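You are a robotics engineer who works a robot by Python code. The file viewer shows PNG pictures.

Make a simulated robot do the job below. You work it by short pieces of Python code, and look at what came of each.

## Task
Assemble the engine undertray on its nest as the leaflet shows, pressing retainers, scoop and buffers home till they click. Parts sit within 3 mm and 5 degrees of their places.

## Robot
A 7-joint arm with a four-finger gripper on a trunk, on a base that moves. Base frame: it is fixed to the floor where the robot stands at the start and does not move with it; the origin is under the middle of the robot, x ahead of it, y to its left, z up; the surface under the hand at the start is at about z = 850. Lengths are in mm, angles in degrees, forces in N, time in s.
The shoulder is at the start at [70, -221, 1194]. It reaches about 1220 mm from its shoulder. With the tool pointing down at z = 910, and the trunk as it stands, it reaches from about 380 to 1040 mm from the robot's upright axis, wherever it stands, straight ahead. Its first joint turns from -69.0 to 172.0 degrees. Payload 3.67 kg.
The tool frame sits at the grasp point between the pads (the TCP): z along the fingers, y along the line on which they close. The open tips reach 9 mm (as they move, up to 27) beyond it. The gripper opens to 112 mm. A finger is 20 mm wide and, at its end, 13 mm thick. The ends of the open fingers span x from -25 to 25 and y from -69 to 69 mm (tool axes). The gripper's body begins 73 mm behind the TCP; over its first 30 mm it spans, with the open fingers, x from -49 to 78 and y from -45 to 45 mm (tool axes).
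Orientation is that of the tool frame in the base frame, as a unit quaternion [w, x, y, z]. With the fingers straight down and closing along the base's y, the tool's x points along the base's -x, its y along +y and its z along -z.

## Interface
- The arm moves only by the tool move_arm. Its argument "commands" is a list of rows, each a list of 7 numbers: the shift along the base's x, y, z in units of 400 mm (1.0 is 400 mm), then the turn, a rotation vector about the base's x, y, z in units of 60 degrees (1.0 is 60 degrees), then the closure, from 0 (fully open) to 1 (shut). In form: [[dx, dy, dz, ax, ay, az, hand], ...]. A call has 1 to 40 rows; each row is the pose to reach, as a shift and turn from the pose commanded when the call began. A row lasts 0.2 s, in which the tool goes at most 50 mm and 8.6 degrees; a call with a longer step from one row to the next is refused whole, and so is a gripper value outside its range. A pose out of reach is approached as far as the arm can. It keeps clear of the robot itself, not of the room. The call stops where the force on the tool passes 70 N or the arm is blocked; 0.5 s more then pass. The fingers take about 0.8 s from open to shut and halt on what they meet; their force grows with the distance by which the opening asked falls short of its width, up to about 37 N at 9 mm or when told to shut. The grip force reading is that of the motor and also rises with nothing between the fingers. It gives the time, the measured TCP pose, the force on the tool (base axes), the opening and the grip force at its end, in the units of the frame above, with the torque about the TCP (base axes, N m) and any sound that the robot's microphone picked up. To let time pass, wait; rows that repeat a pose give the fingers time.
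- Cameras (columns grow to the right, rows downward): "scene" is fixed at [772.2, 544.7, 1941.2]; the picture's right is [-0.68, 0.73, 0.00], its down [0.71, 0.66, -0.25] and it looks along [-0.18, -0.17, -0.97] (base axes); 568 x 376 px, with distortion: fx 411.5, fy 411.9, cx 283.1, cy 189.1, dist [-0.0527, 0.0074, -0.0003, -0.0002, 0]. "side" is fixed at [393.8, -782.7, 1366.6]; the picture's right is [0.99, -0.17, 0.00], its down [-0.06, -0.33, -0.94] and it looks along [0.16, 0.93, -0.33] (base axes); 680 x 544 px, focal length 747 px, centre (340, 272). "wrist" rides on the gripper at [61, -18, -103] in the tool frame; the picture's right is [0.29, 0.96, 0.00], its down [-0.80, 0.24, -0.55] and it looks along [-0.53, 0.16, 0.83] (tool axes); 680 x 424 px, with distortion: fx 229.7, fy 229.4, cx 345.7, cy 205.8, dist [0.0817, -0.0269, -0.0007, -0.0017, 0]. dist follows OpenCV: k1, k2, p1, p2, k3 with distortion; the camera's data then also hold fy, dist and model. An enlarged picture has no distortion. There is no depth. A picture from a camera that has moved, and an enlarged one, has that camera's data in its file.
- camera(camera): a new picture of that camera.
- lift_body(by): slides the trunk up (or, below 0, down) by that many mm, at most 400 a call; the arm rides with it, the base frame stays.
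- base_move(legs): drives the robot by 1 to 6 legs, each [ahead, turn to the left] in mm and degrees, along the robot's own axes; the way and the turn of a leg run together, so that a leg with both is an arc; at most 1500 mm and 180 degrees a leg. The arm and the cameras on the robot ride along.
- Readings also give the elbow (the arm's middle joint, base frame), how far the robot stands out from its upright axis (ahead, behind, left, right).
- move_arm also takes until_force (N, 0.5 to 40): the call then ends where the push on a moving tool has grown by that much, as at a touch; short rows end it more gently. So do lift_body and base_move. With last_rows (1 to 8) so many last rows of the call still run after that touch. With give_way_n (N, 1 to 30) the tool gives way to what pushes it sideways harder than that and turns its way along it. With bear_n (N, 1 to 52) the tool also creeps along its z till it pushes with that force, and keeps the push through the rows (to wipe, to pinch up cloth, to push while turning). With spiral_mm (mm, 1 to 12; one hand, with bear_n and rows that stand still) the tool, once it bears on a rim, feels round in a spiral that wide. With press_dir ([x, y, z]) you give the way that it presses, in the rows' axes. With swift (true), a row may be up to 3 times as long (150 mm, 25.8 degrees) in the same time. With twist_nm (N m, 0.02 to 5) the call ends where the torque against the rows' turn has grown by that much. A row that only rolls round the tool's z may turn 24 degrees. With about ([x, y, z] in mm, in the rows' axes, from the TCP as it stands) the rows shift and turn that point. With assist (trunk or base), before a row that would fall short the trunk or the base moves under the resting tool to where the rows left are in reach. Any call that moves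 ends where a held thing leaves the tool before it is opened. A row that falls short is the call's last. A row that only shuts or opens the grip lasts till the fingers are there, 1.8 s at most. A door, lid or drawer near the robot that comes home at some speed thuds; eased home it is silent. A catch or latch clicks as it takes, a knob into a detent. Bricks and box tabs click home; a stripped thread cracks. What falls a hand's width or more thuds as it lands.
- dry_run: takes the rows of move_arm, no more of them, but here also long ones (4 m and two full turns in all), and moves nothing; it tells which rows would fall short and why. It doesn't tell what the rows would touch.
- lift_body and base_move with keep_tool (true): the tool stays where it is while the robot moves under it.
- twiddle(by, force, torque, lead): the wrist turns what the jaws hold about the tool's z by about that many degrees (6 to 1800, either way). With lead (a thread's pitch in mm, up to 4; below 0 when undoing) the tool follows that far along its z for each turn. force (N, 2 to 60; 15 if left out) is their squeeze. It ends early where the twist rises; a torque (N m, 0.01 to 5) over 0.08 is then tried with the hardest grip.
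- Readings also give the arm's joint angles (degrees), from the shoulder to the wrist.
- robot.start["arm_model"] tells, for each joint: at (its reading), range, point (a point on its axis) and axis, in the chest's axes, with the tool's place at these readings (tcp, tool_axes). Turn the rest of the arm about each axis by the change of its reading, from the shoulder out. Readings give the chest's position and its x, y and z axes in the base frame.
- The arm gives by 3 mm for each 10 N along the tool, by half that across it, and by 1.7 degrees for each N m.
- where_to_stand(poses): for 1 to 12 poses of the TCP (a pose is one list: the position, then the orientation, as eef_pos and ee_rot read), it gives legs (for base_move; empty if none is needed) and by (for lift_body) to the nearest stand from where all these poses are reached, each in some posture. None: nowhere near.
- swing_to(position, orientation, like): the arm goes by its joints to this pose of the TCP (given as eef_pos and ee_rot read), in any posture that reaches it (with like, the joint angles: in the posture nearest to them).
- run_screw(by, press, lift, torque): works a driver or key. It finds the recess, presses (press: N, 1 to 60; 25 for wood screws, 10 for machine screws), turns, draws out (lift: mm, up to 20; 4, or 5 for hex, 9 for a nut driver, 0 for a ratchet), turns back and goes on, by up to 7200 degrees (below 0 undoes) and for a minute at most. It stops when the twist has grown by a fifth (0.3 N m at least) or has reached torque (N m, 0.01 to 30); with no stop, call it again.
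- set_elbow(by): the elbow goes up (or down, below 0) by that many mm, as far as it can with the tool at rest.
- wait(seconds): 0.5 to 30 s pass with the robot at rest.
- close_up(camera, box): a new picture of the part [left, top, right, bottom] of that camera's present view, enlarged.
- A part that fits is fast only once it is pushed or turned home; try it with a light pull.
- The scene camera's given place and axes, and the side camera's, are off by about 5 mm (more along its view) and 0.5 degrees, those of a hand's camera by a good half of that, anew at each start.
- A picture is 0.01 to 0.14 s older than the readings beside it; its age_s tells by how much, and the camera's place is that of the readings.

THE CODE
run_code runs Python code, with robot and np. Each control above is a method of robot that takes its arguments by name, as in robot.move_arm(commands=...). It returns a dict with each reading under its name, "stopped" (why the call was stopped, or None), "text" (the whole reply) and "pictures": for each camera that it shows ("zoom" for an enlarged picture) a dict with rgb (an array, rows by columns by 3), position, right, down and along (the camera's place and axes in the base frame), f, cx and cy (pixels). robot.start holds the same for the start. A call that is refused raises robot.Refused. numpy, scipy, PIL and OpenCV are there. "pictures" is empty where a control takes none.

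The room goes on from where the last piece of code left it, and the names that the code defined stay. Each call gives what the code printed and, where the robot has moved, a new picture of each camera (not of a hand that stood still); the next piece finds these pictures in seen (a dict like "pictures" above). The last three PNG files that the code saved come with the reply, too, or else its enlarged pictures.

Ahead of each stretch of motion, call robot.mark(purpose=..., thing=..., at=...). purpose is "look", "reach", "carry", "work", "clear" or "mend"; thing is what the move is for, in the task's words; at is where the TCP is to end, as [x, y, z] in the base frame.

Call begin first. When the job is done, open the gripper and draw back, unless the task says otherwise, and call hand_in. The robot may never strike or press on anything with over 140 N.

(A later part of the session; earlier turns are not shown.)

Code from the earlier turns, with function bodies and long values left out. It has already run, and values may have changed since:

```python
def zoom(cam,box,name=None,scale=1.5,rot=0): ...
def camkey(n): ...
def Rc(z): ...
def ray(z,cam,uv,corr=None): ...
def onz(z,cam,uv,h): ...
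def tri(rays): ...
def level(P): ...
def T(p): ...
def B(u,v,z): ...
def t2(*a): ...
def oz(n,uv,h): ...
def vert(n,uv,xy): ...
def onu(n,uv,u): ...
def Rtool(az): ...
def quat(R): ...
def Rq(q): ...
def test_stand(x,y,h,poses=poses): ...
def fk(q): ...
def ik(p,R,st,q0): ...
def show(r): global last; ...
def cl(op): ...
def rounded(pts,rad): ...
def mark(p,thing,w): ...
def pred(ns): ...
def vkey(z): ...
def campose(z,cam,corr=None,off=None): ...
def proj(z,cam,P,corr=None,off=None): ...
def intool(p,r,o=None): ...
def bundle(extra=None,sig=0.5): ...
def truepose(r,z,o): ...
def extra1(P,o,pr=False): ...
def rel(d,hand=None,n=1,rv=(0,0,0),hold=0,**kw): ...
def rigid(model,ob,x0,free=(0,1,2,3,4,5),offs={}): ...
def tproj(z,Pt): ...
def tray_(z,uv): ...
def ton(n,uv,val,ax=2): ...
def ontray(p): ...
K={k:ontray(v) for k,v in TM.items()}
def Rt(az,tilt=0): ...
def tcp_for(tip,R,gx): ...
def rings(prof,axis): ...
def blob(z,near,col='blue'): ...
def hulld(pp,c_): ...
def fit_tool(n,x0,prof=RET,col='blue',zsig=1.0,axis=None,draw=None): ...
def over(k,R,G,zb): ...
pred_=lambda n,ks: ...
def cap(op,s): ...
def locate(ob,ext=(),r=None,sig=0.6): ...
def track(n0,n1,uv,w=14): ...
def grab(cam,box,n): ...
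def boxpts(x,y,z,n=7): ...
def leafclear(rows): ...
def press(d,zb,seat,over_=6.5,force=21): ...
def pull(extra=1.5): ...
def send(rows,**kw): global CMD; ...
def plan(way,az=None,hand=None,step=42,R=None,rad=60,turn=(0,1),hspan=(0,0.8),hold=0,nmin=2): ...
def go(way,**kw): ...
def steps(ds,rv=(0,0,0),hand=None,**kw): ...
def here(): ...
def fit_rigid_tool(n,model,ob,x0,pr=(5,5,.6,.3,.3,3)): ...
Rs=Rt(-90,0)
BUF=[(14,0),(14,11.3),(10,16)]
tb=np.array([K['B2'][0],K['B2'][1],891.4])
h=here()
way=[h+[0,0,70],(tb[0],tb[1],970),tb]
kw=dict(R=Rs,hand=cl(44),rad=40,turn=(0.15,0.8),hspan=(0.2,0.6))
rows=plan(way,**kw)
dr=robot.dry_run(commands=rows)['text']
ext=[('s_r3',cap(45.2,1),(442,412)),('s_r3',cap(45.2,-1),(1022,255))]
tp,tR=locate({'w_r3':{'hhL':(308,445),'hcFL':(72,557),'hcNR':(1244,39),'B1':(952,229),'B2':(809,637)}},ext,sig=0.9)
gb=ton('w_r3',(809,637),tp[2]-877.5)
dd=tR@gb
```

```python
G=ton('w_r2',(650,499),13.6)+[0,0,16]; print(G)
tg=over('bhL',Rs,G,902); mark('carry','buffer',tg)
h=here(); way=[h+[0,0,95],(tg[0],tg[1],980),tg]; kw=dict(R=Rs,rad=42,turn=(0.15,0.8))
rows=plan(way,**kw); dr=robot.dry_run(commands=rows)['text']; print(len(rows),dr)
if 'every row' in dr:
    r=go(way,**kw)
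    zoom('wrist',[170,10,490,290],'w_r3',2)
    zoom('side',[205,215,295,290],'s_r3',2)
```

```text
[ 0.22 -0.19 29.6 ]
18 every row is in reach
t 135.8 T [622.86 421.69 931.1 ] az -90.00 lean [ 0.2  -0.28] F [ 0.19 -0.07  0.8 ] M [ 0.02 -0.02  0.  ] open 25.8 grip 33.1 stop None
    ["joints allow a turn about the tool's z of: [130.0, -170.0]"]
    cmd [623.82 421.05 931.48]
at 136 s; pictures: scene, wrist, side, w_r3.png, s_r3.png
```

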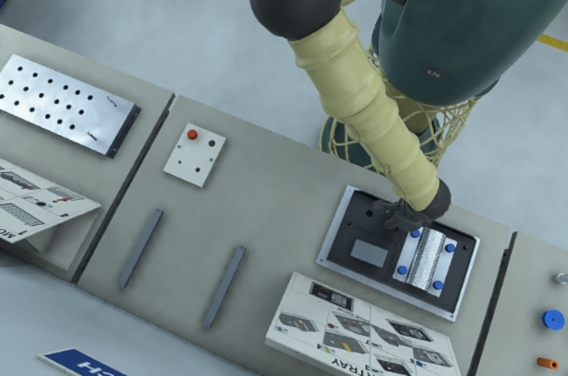

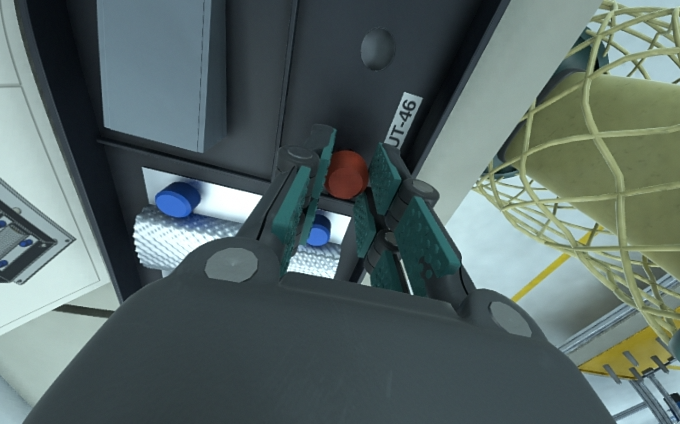

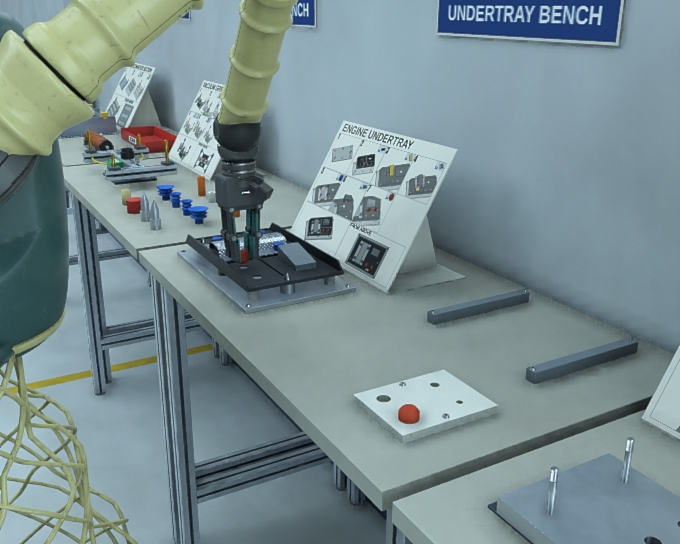

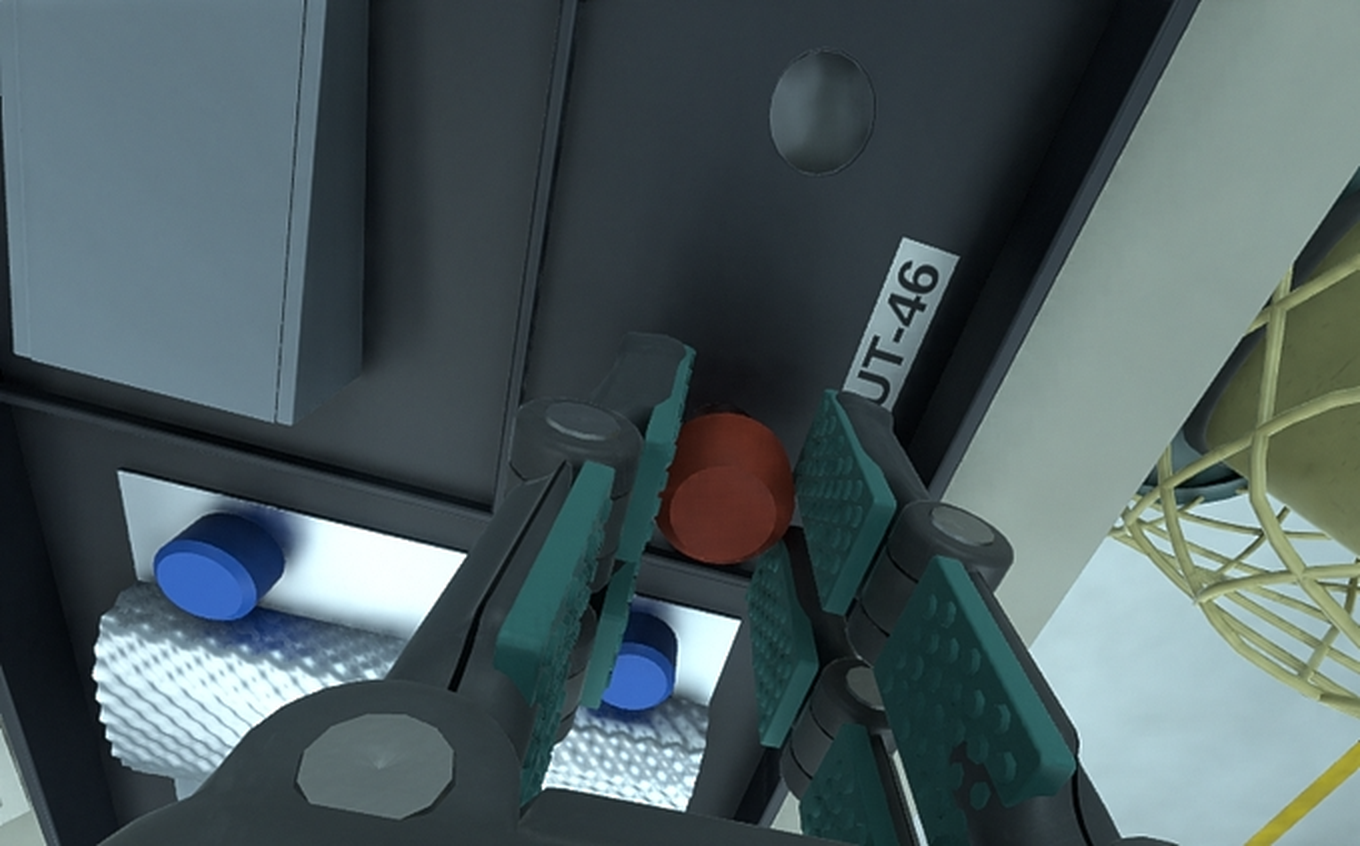

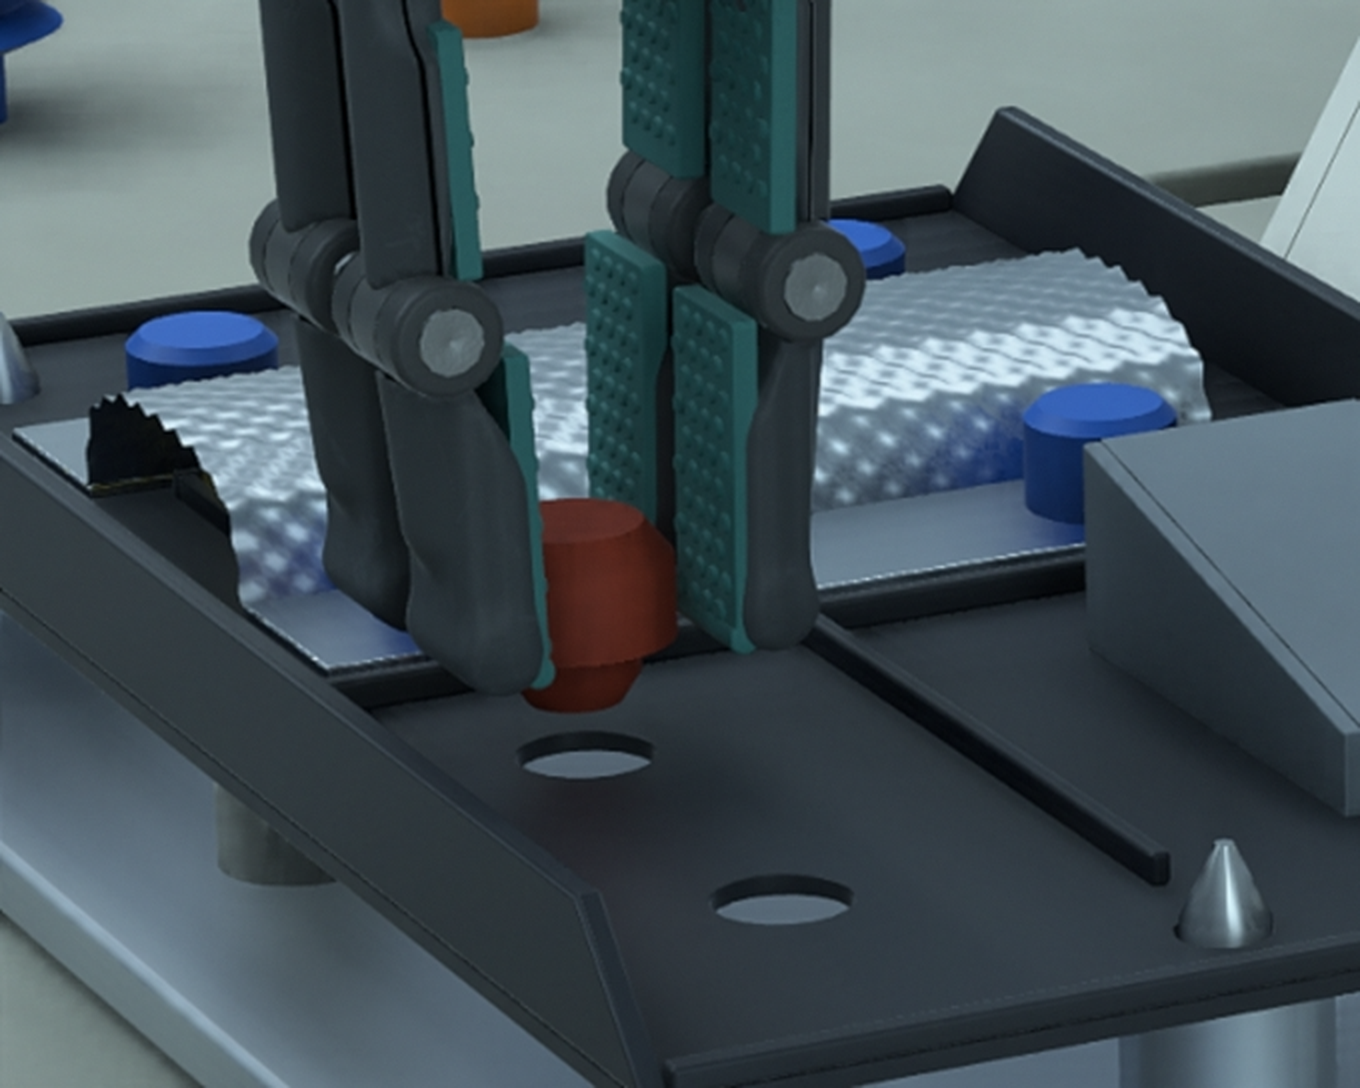

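```python
ext=[('s_r3',cap(25.3,1),(450,341)),('s_r3',cap(25.3,-1),(814,288))]
tp,tR=locate({'w_r3':{'bhR':(822,114),'r3top':(199,583)}},ext,sig=0.8)
G=ton('w_r3',(722,514),13.6)+[0,0,16]; print(G)
d=K['bhL']-(tp+tR@G); dc=K['bhL']-(here()+tR@G); print(d,dc)
d=(d+dc)/2; zb=(tp+tR@G)[2]
mark('work','buffer',over('bhL',Rs,G,884.5))
if np.abs(d[:2]).max()<2.5:
    r=press(d,zb,884.5,over_=8,force=25)
    if 'snap' in r['text'] or 'click' in r['text']: r=pull()
zoom('side',[205,215,295,290],'s_b',1)
```

```text
tool [622.75 420.75 931.05] d [-0.46 -0.09 -0.69  0.06 -0.03  0.15] az -89.89 lean [ 0.17 -0.2 ] res [-0.2 -0.4 -0.1  0.6 -0.3  0.5  0.6 -1. ]
[-0.22 -0.22 29.6 ]
[  1.27  -0.24 -16.91] [  0.2   -0.55 -17.33]
t 138.3 T [624.34 420.51 913.2 ] az -90.00 lean [ 0.2  -0.28] F [-0.06 -1.04 20.5 ] M [-0.03  0.06 -0.02] open 25.8 grip 32.3 stop None
    ["joints allow a turn about the tool's z of: [120.0, -170.0]", 'heard: snap']
    cmd [624.56 420.66 906.52]
t 139.6 T [625.48 421.59 915.4 ] az -90.00 lean [-0.19 -0.13] F [-2.73 -0.18 -3.7 ] M [ 0.01  0.15 -0.03] open 25.8 grip 33.3 stop None
    ['mean force: [-2.04, -1.0, -3.58]', "joints allow a turn about the tool's z of: [120.0, -170.0]"]
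    cmd [624.56 420.66 916.02]
at 140 s; pictures: scene, wrist, side, s_b.png
```

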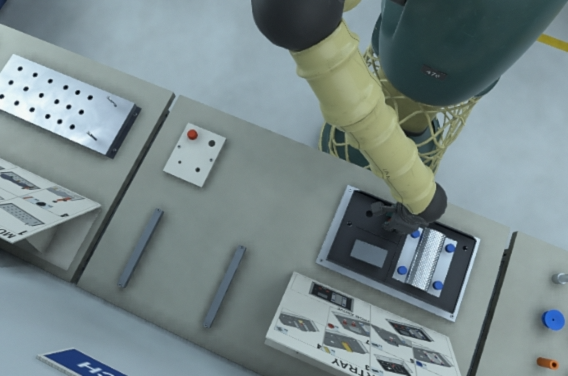

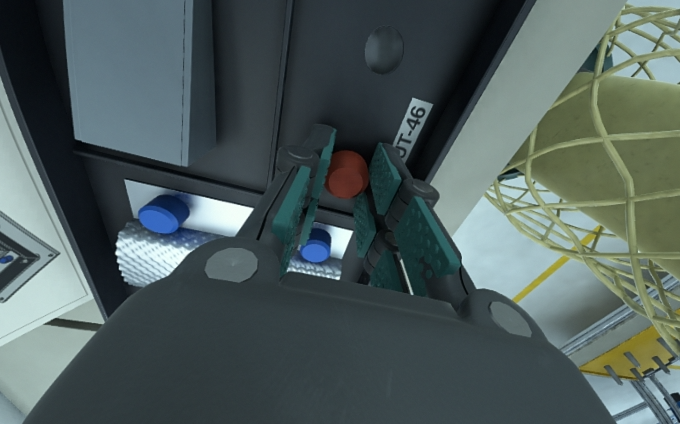

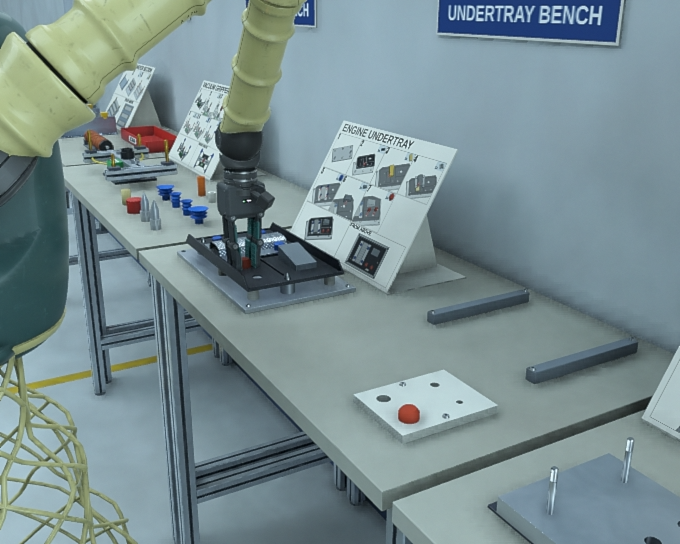

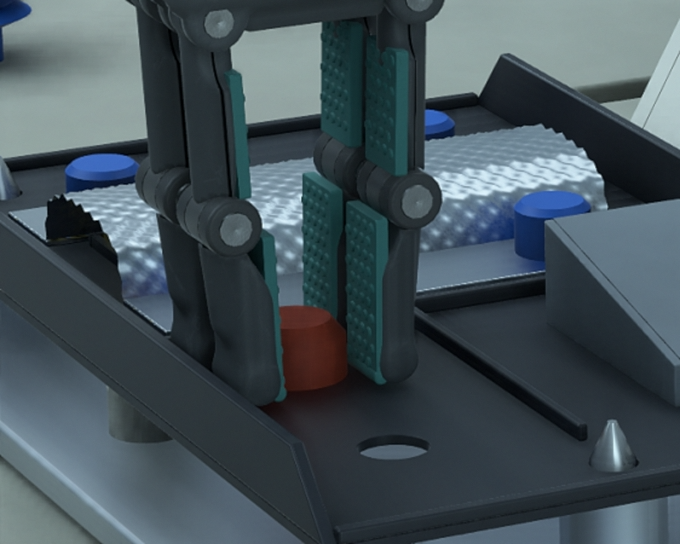

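```python
mark('clear','buffer',(624,421,980))
r=steps([(0,0,-1.3)]*2,hand=cl(39))
tb=np.array([K['B1'][0]-1.0,K['B1'][1],890.8]); mark('reach','buffer',tb)
h=here(); way=[h+[0,0,65],(tb[0],tb[1],965),tb]; kw=dict(R=Rs,hand=cl(44),rad=40,turn=(0.15,0.8),hspan=(0.2,0.6))
rows=plan(way,**kw); dr=robot.dry_run(commands=rows)['text']; print(len(rows),dr)
if 'every row' in dr:
    r=go(way,**kw)
    zoom('wrist',[250,105,450,235],'w_r2',1)
    BUF=[(13.8,0),(13.8,11.3),(10,16)]
    g=fit_tool('w_r2',[0,0,29.6],prof=BUF,col='red',zsig=0.05)
```

```text
t 140.7 T [624.51 421.83 914.4 ] az -90.00 lean [-0.19 -0.13] F [ 0.69 -0.14 -0.2 ] M [-0.03 -0.01 -0.01] open 38.9 grip 0.1 stop None
    ["joints allow a turn about the tool's z of: [120.0, -170.0]"]
    cmd [624.55 420.95 914.64]
20 every row is in reach
t 145.3 T [ 604.1  -172.79  890.7 ] az -89.91 lean [ 0.2  -0.28] F [ 0.27 -0.42 -0.8 ] M [ 0.01 -0.01  0.  ] open 42.0 grip 0.1 stop None
    ["joints allow a turn about the tool's z of: [360.0, -110.0]"]
    cmd [ 604.16 -173.47  890.77]
base in tool [ 0.03  0.92 29.6 ] inliers 1.00
at 145 s; pictures: scene, wrist, side, w_r2.png
```

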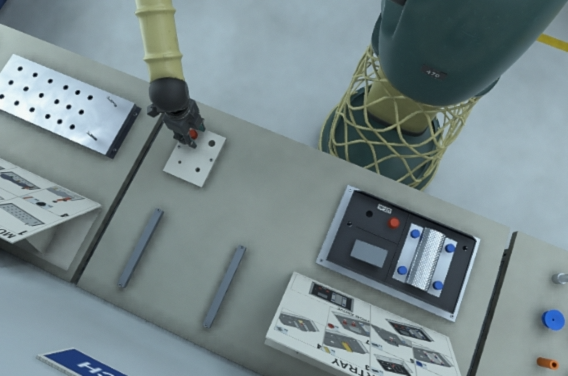

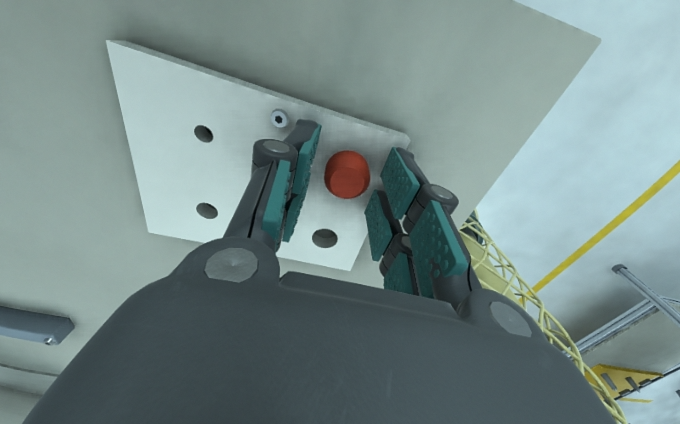

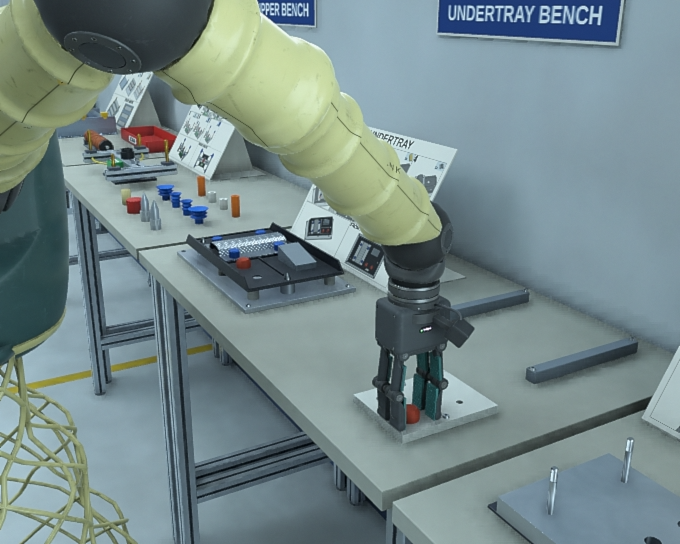

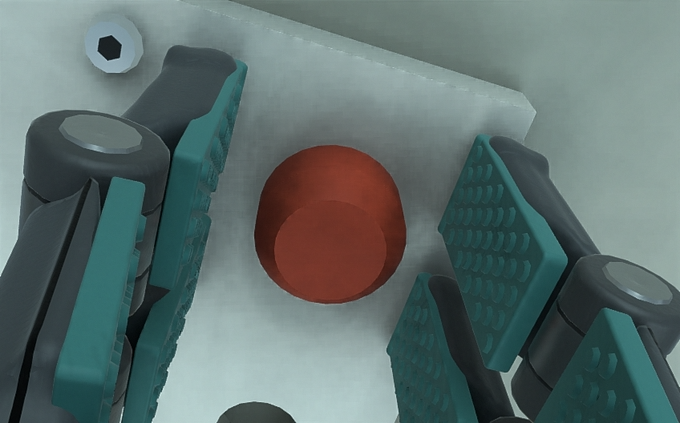

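```python
r=steps([(-0.4,0,0)]*3,hand=cl(15))
G=np.array([-0.1,0,29.6]); tg=over('bhR',Rs,G,902); mark('carry','buffer',tg)
h=here(); way=[h+[0,0,95],(tg[0],tg[1],975),tg]; kw=dict(R=Rs,rad=42,turn=(0.15,0.8))
rows=plan(way,**kw); dr=robot.dry_run(commands=rows)['text']; print(len(rows),dr)
if 'every row' in dr and 24<r['opening']<29:
    r=go(way,**kw)
    zoom('wrist',[170,10,490,290],'w_r3',2)
    zoom('side',[215,225,305,300],'s_r3',2)
```

```text
t 146.2 T [ 603.99 -174.24  890.8 ] az -89.91 lean [ 0.23 -0.12] F [0.22 0.03 0.3 ] M [0.02 0.02 0.  ] open 26.0 grip 37.4 stop None
    ['mean force: [0.11, 0.02, -0.41]', "joints allow a turn about the tool's z of: [360.0, -110.0]"]
    cmd [ 603.82 -173.66  890.78]
18 every row is in reach
t 150.3 T [623.01 354.71 931.8 ] az -90.00 lean [ 0.07 -0.09] F [-0.94  0.34  0.1 ] M [-0.02 -0.03  0.01] open 26.0 grip 36.6 stop None
    ["joints allow a turn about the tool's z of: [160.0, -170.0]"]
    cmd [624.01 355.32 931.65]
at 150 s; pictures: scene, wrist, side, w_r3.png, s_r3.png
```

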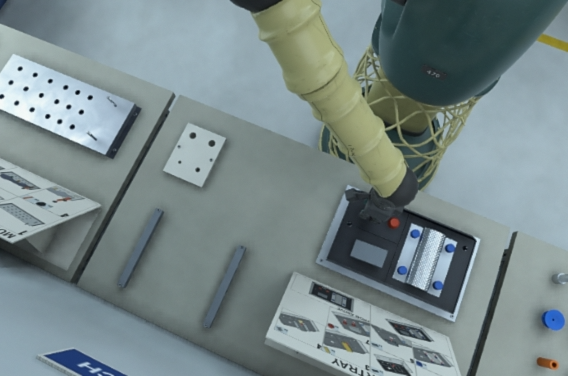

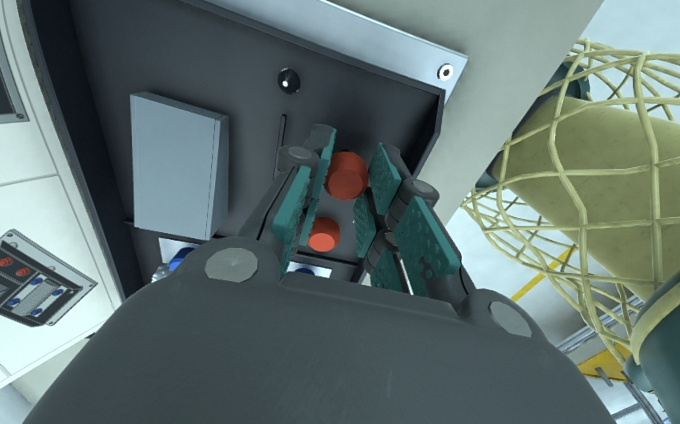

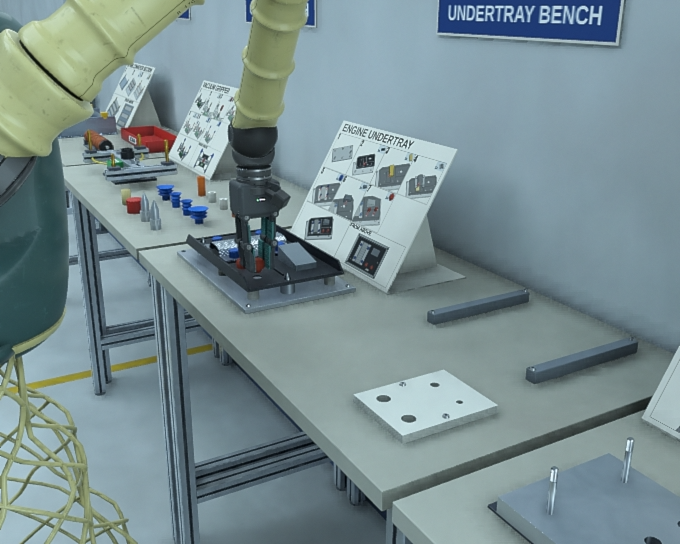

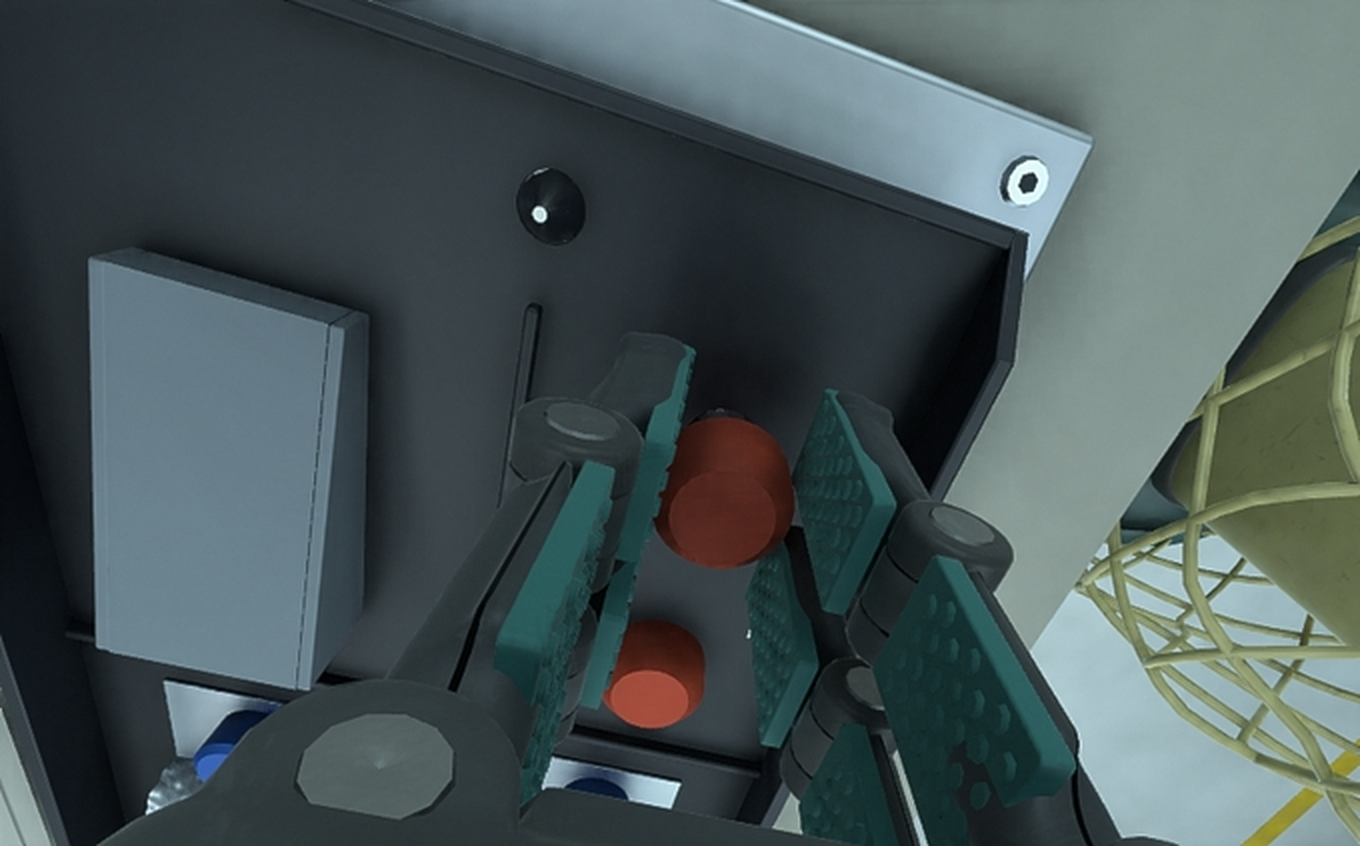

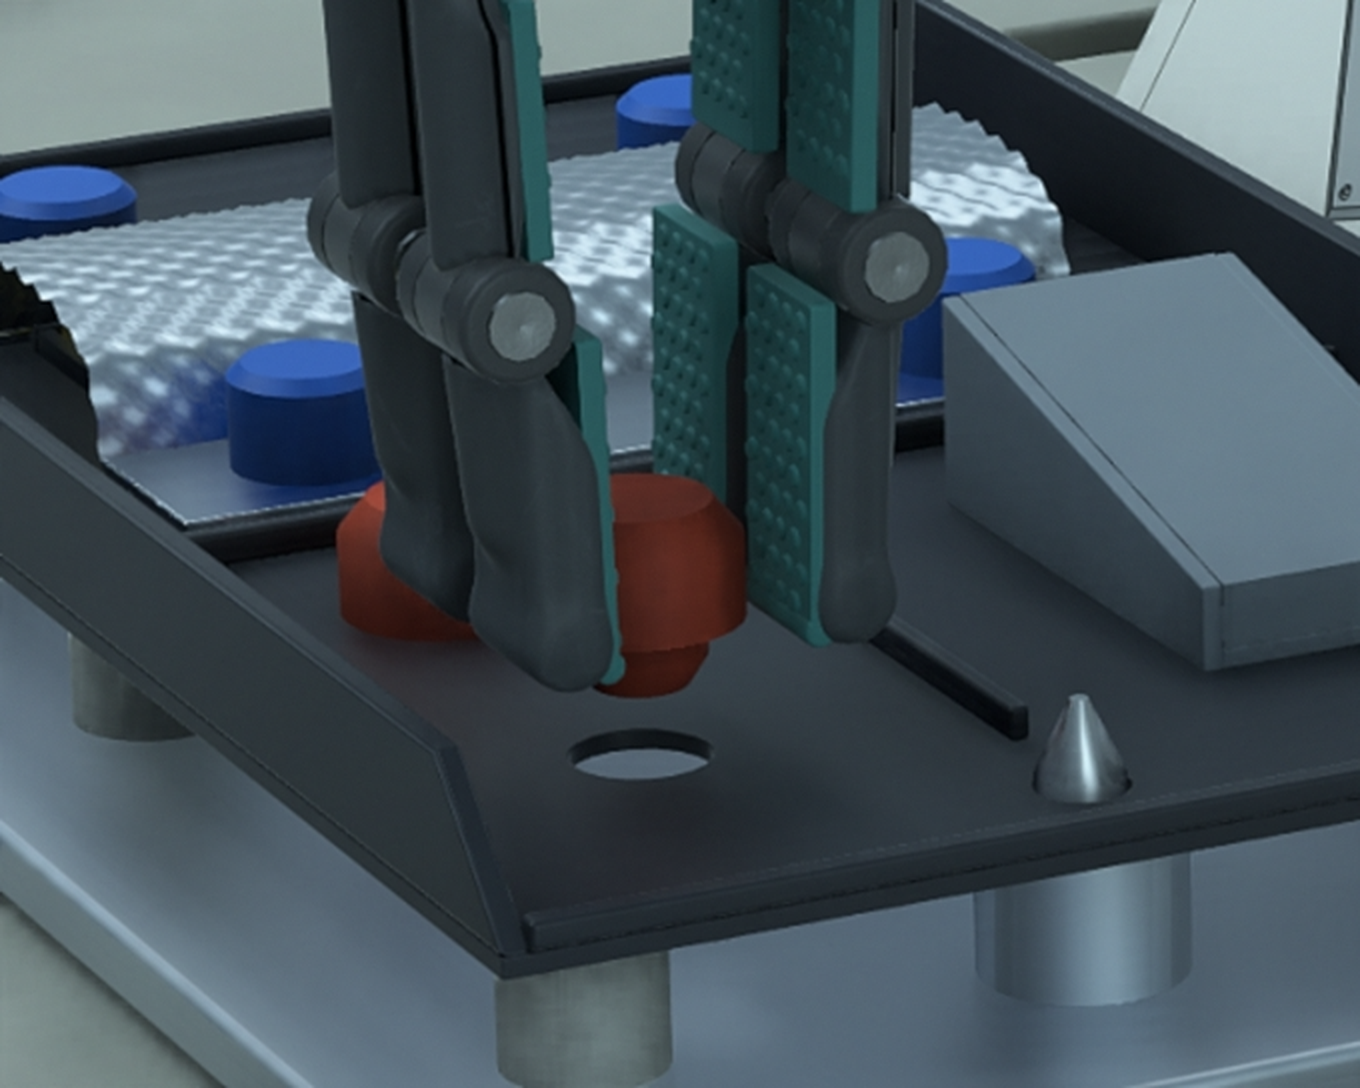

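```python
K['b1top']=np.r_[K['bhL'][:2],900.4]
ext=[('s_r3',cap(25.3,1),(522,326)),('s_r3',cap(25.3,-1),(896,268))]
tp,tR=locate({'w_r3':{'pinR':(540,214),'nbNR':(1028,183),'b1top':(650,698)}},ext,sig=0.8)
G=ton('w_r3',(721,518),13.3)+[0,0,16]; print(G)
d=K['bhR']-(tp+tR@G); dc=K['bhR']-(here()+tR@G); print(d,dc)
d=(d+dc)/2; zb=(tp+tR@G)[2]
mark('work','buffer',over('bhR',Rs,G,884.5))
if np.abs(d[:2]).max()<2.5:
    r=press(d,zb,884.5,over_=8,force=25)
    if 'snap' in r['text'] or 'click' in r['text']: r=pull(1.2)
zoom('side',[215,225,305,300],'s_b',1)
```

```text
tool [624.39 353.86 932.14] d [ 0.86 -0.7  -0.43  0.03 -0.02  0.07] az -90.02 lean [ 0.07 -0.01] res [ 0.2 -0.3 -0.4 -0.3 -0.1  0.3 -0.6  0.3  0.8 -0.4]
[-0.94 -0.2  29.3 ]
[ -0.29   0.84 -18.27] [  0.09  -0.63 -17.78]
t 152.7 T [624.99 356.34 913.4 ] az -90.16 lean [0. 0.] F [ 0.04 -1.93 24.2 ] M [-0.06  0.13 -0.04] open 26.0 grip 37.6 stop None
    ["joints allow a turn about the tool's z of: [160.0, -170.0]", 'heard: snap']
    cmd [623.92 355.42 905.31]
t 154.0 T [625.03 355.58 914.3 ] az -90.16 lean [-0.12 -0.23] F [ 1.4 -2.  -2.6] M [-0.09 -0.02 -0.05] open 26.0 grip 36.3 stop None
    ['mean force: [0.76, -2.08, -2.61]', "joints allow a turn about the tool's z of: [160.0, -170.0]"]
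    cmd [623.92 355.42 915.95]
at 154 s; pictures: scene, wrist, side, s_b.png
```

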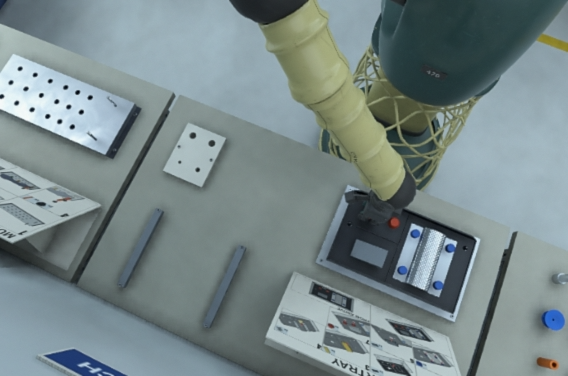

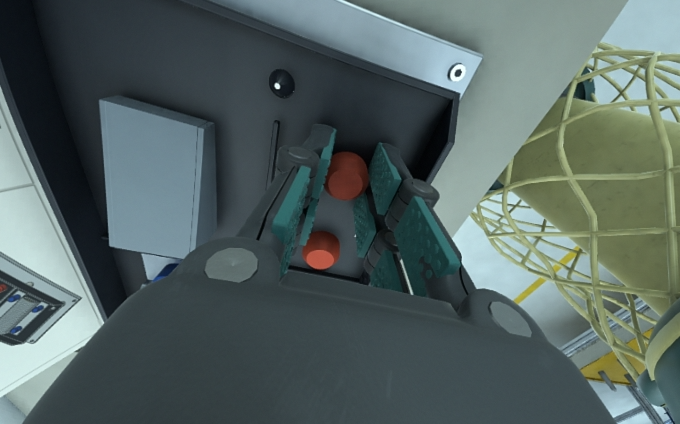

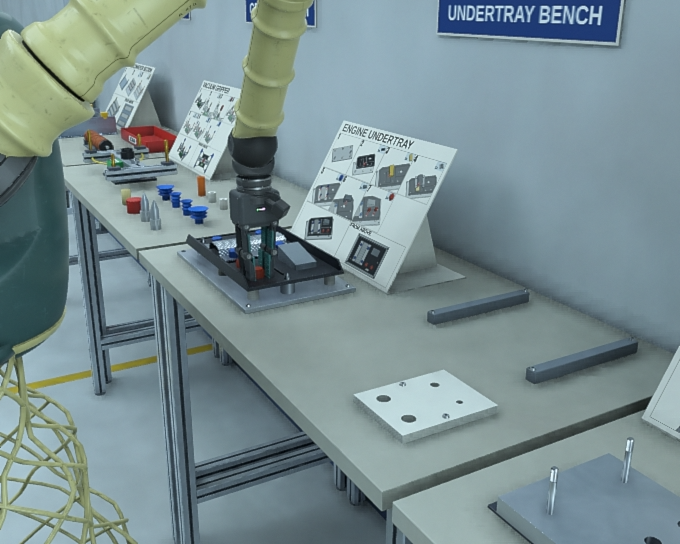

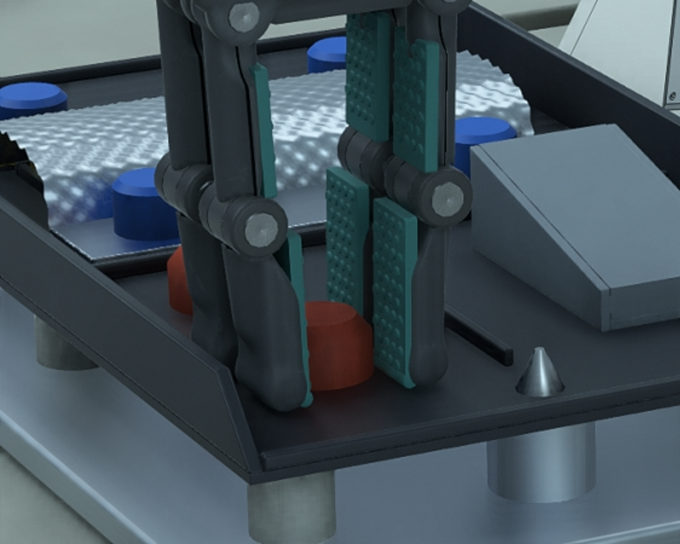

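```python
end=(630,200,1120); mark('clear','buffer',end)
r=steps([(0,0,-1.5)]*2,hand=cl(39))
h=here(); way=[h+[0,0,90],end]; kw=dict(R=Rs,hand=0.0,rad=50,hspan=(0.25,0.9))
rows=plan(way,**kw); dr=robot.dry_run(commands=rows)['text']; print(len(rows),dr)
if 'every row' in dr: r=go(way,**kw)
zoom('side',[180,215,355,310],'s_end',2)
zoom('scene',[315,180,485,325],'c_end',2.4)
```

```text
t 154.9 T [625.37 355.35 914.5 ] az -90.16 lean [-0.23  0.12] F [0.17 0.47 0.2 ] M [ 0.01 -0.01  0.  ] open 38.9 grip 0.1 stop None
    ["joints allow a turn about the tool's z of: [160.0, -170.0]"]
    cmd [624.28 355.41 914.46]
10 every row is in reach
t 157.3 T [ 629.93  199.97 1118.2 ] az -90.00 lean [-0.09 -0.07] F [-0.25  0.2   0.7 ] M [-0.02  0.01 -0.02] open 112.0 grip 0.2 stop None
    ["joints allow a turn about the tool's z of: [250.0, -150.0]"]
    cmd [ 629.98  199.99 1119.55]
at 157 s; pictures: scene, wrist, side, s_end.png, c_end.png
```

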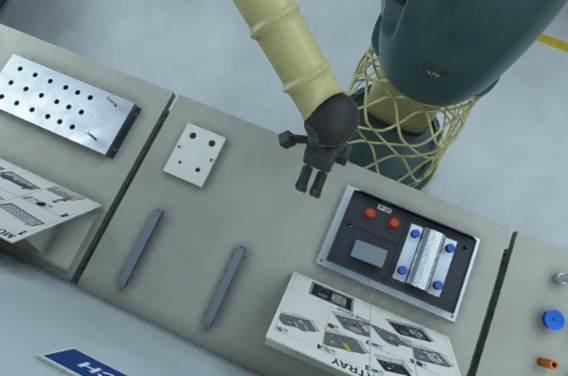

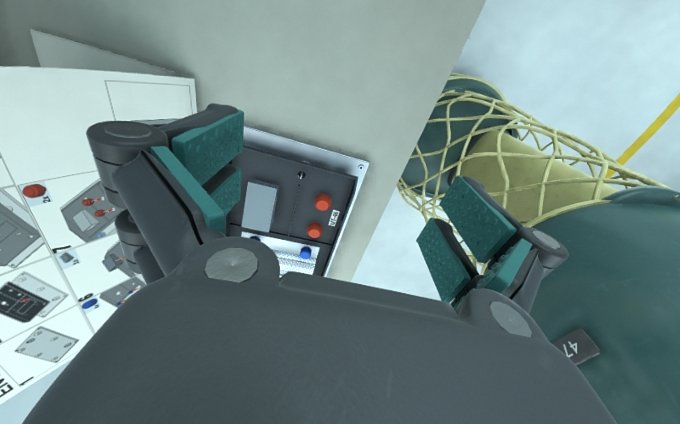

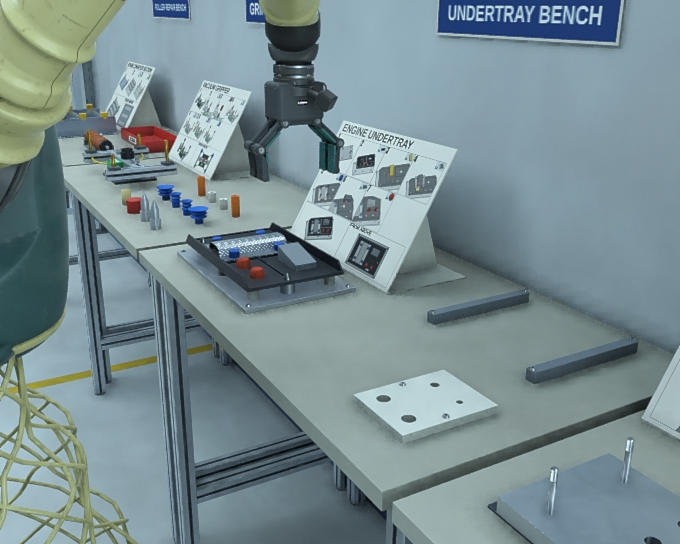

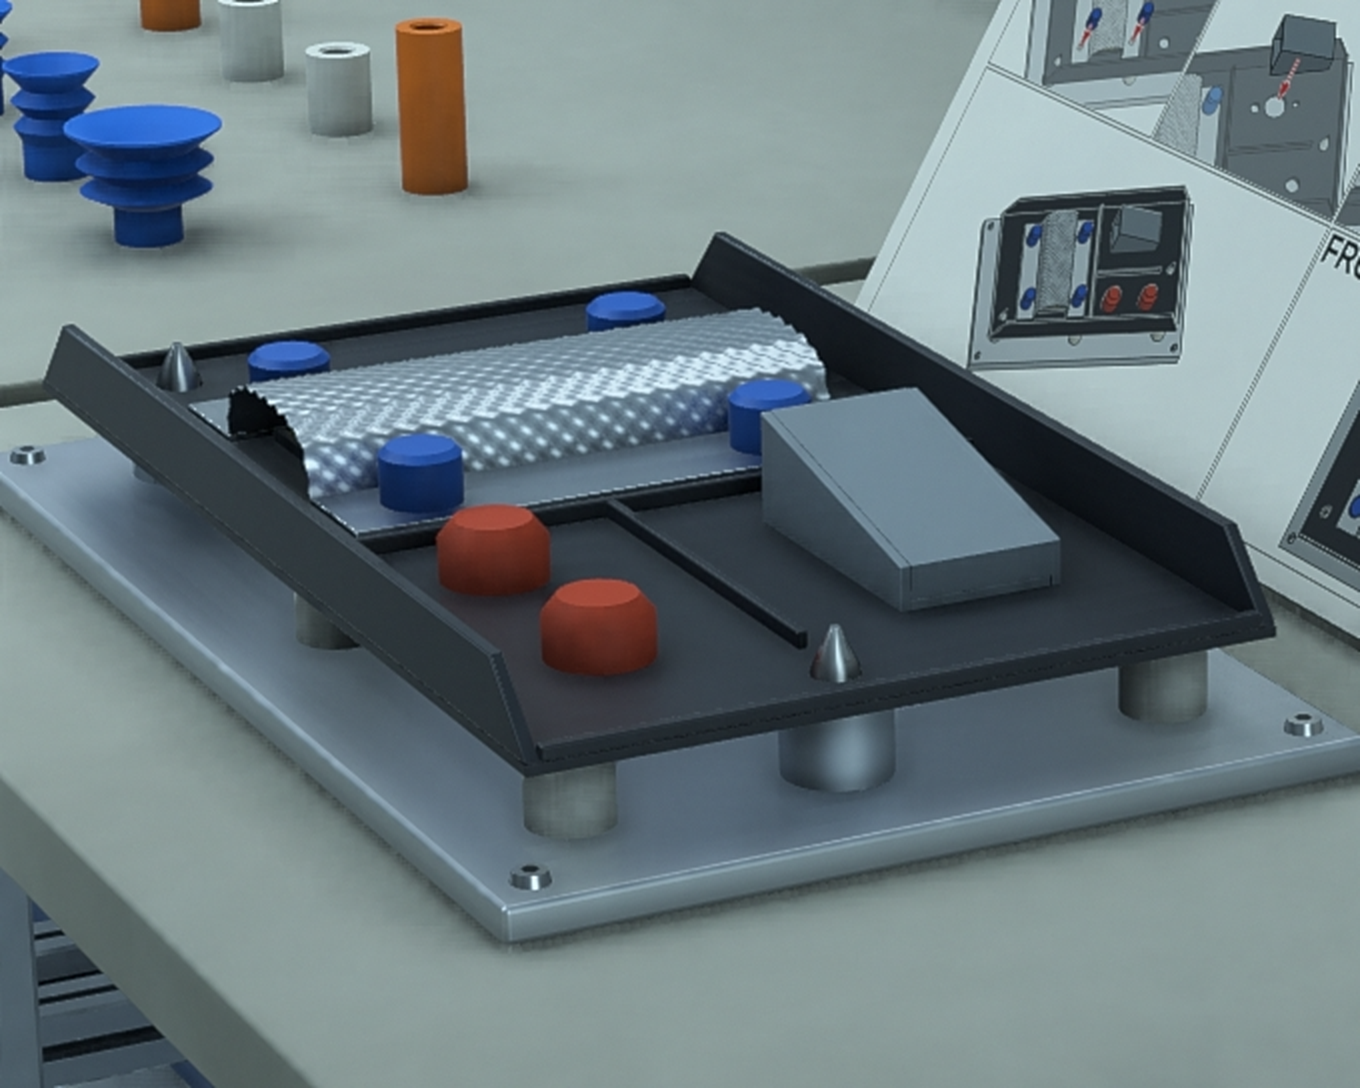

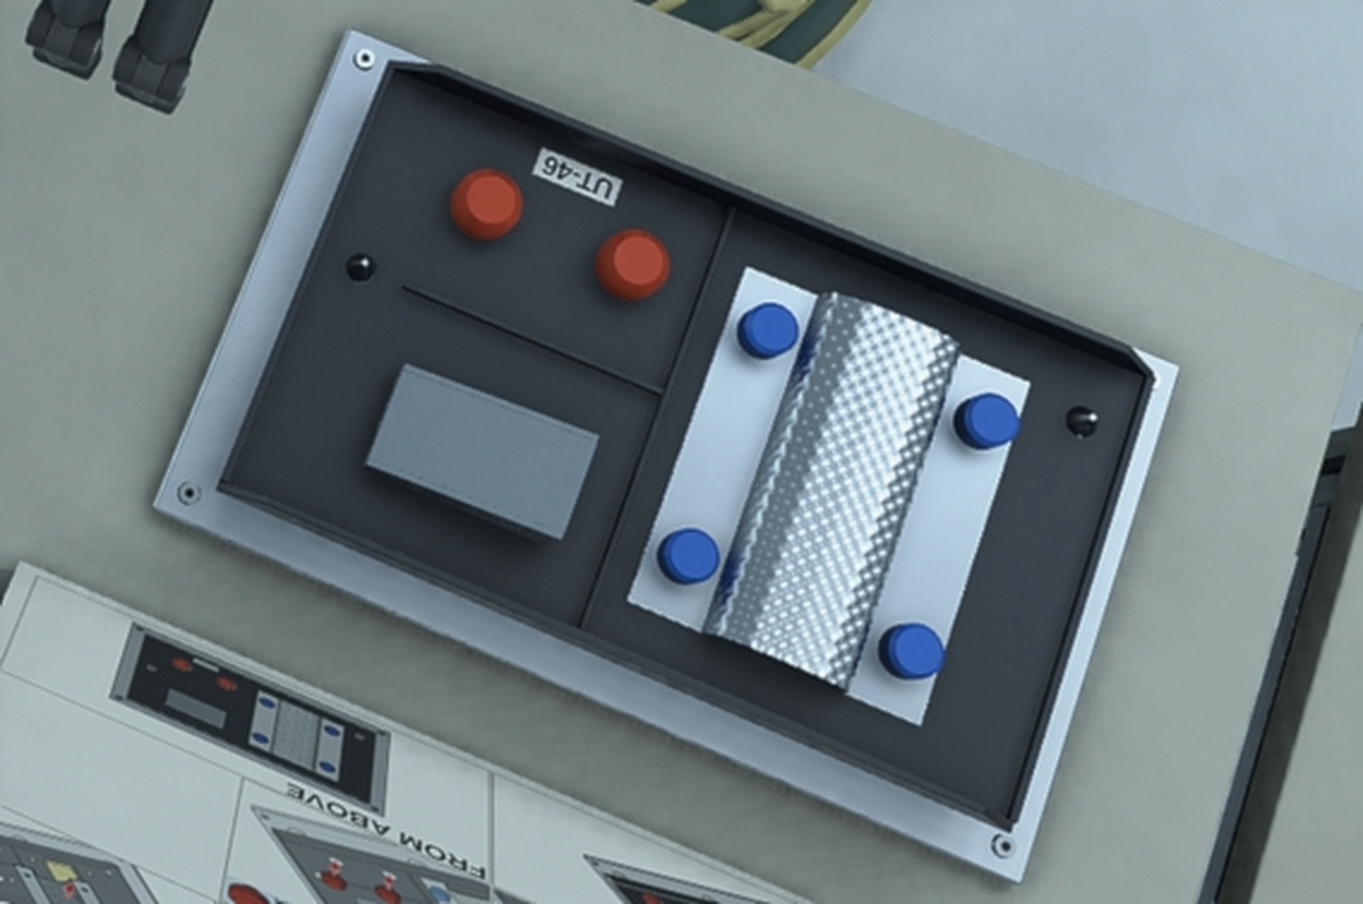

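```python
for k,a,b in [('stNM',(419,444),(771,329)),('stFM',(769,389),(692,555)),('stNL',(288,351),(992,420)),('stFL',(625,301),(916,650)),('bhL',(492,517),(636,261)),('bhR',(598,592),(488,199))]:
    p=T(t2(('s_end',a),('c_end',b))); print(k,'off',(p-K[k])[:2],'top over tray floor %.1f'%(p[2]-884.4))
sc=np.array([T(t2(('s_end',a),('c_end',b))) for a,b in [((762,411),(599,436)),((917,388),(562,539)),((1060,538),(365,463)),((901,568),(405,363))]]); print(sc,sc.mean(0)-K['scB'])
grab('side',[185,215,345,300],'s_e2')
print('tray corners moved since seating (px of 0.5 mm)',[track('s_p4','s_e2',a,9) for a in [(25,183),(372,128),(268,412)]])
```

```text
stNM off [ 0.31 -0.41] top over tray floor 17.5
stFM off [ 0.05 -0.29] top over tray floor 17.7
stNL off [ 0.23 -0.04] top over tray floor 17.3
stFL off [-0.1  -0.42] top over tray floor 17.6
bhL off [ 0.29 -0.47] top over tray floor 16.3
bhR off [ 0.21 -0.96] top over tray floor 16.7
[[702.23 427.56 914.9 ]
 [746.62 427.82 914.47]
 [746.56 347.28 897.3 ]
 [702.   347.58 896.7 ]] [ 0.01 -0.08 21.32]
tray corners moved since seating (px of 0.5 mm) [array([0., 0.]), array([0., 0.]), array([0.25, 0.  ])]
at 157 s; pictures: 245_zoom.png
```

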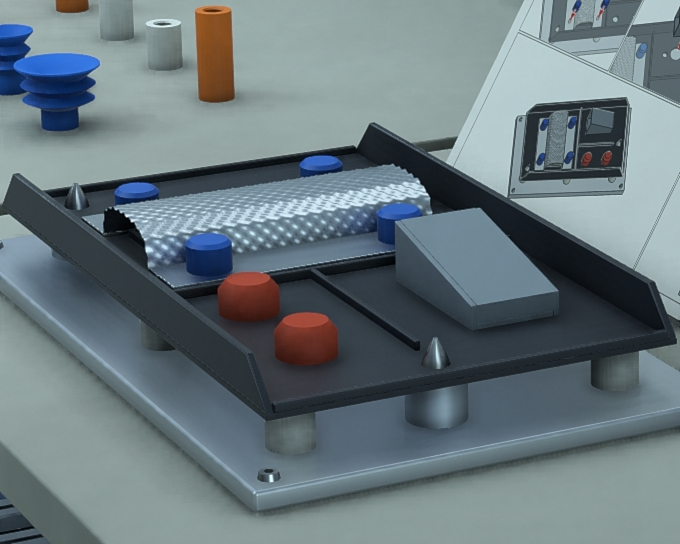

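Request:
hand_in()

```text
Handed in.
```

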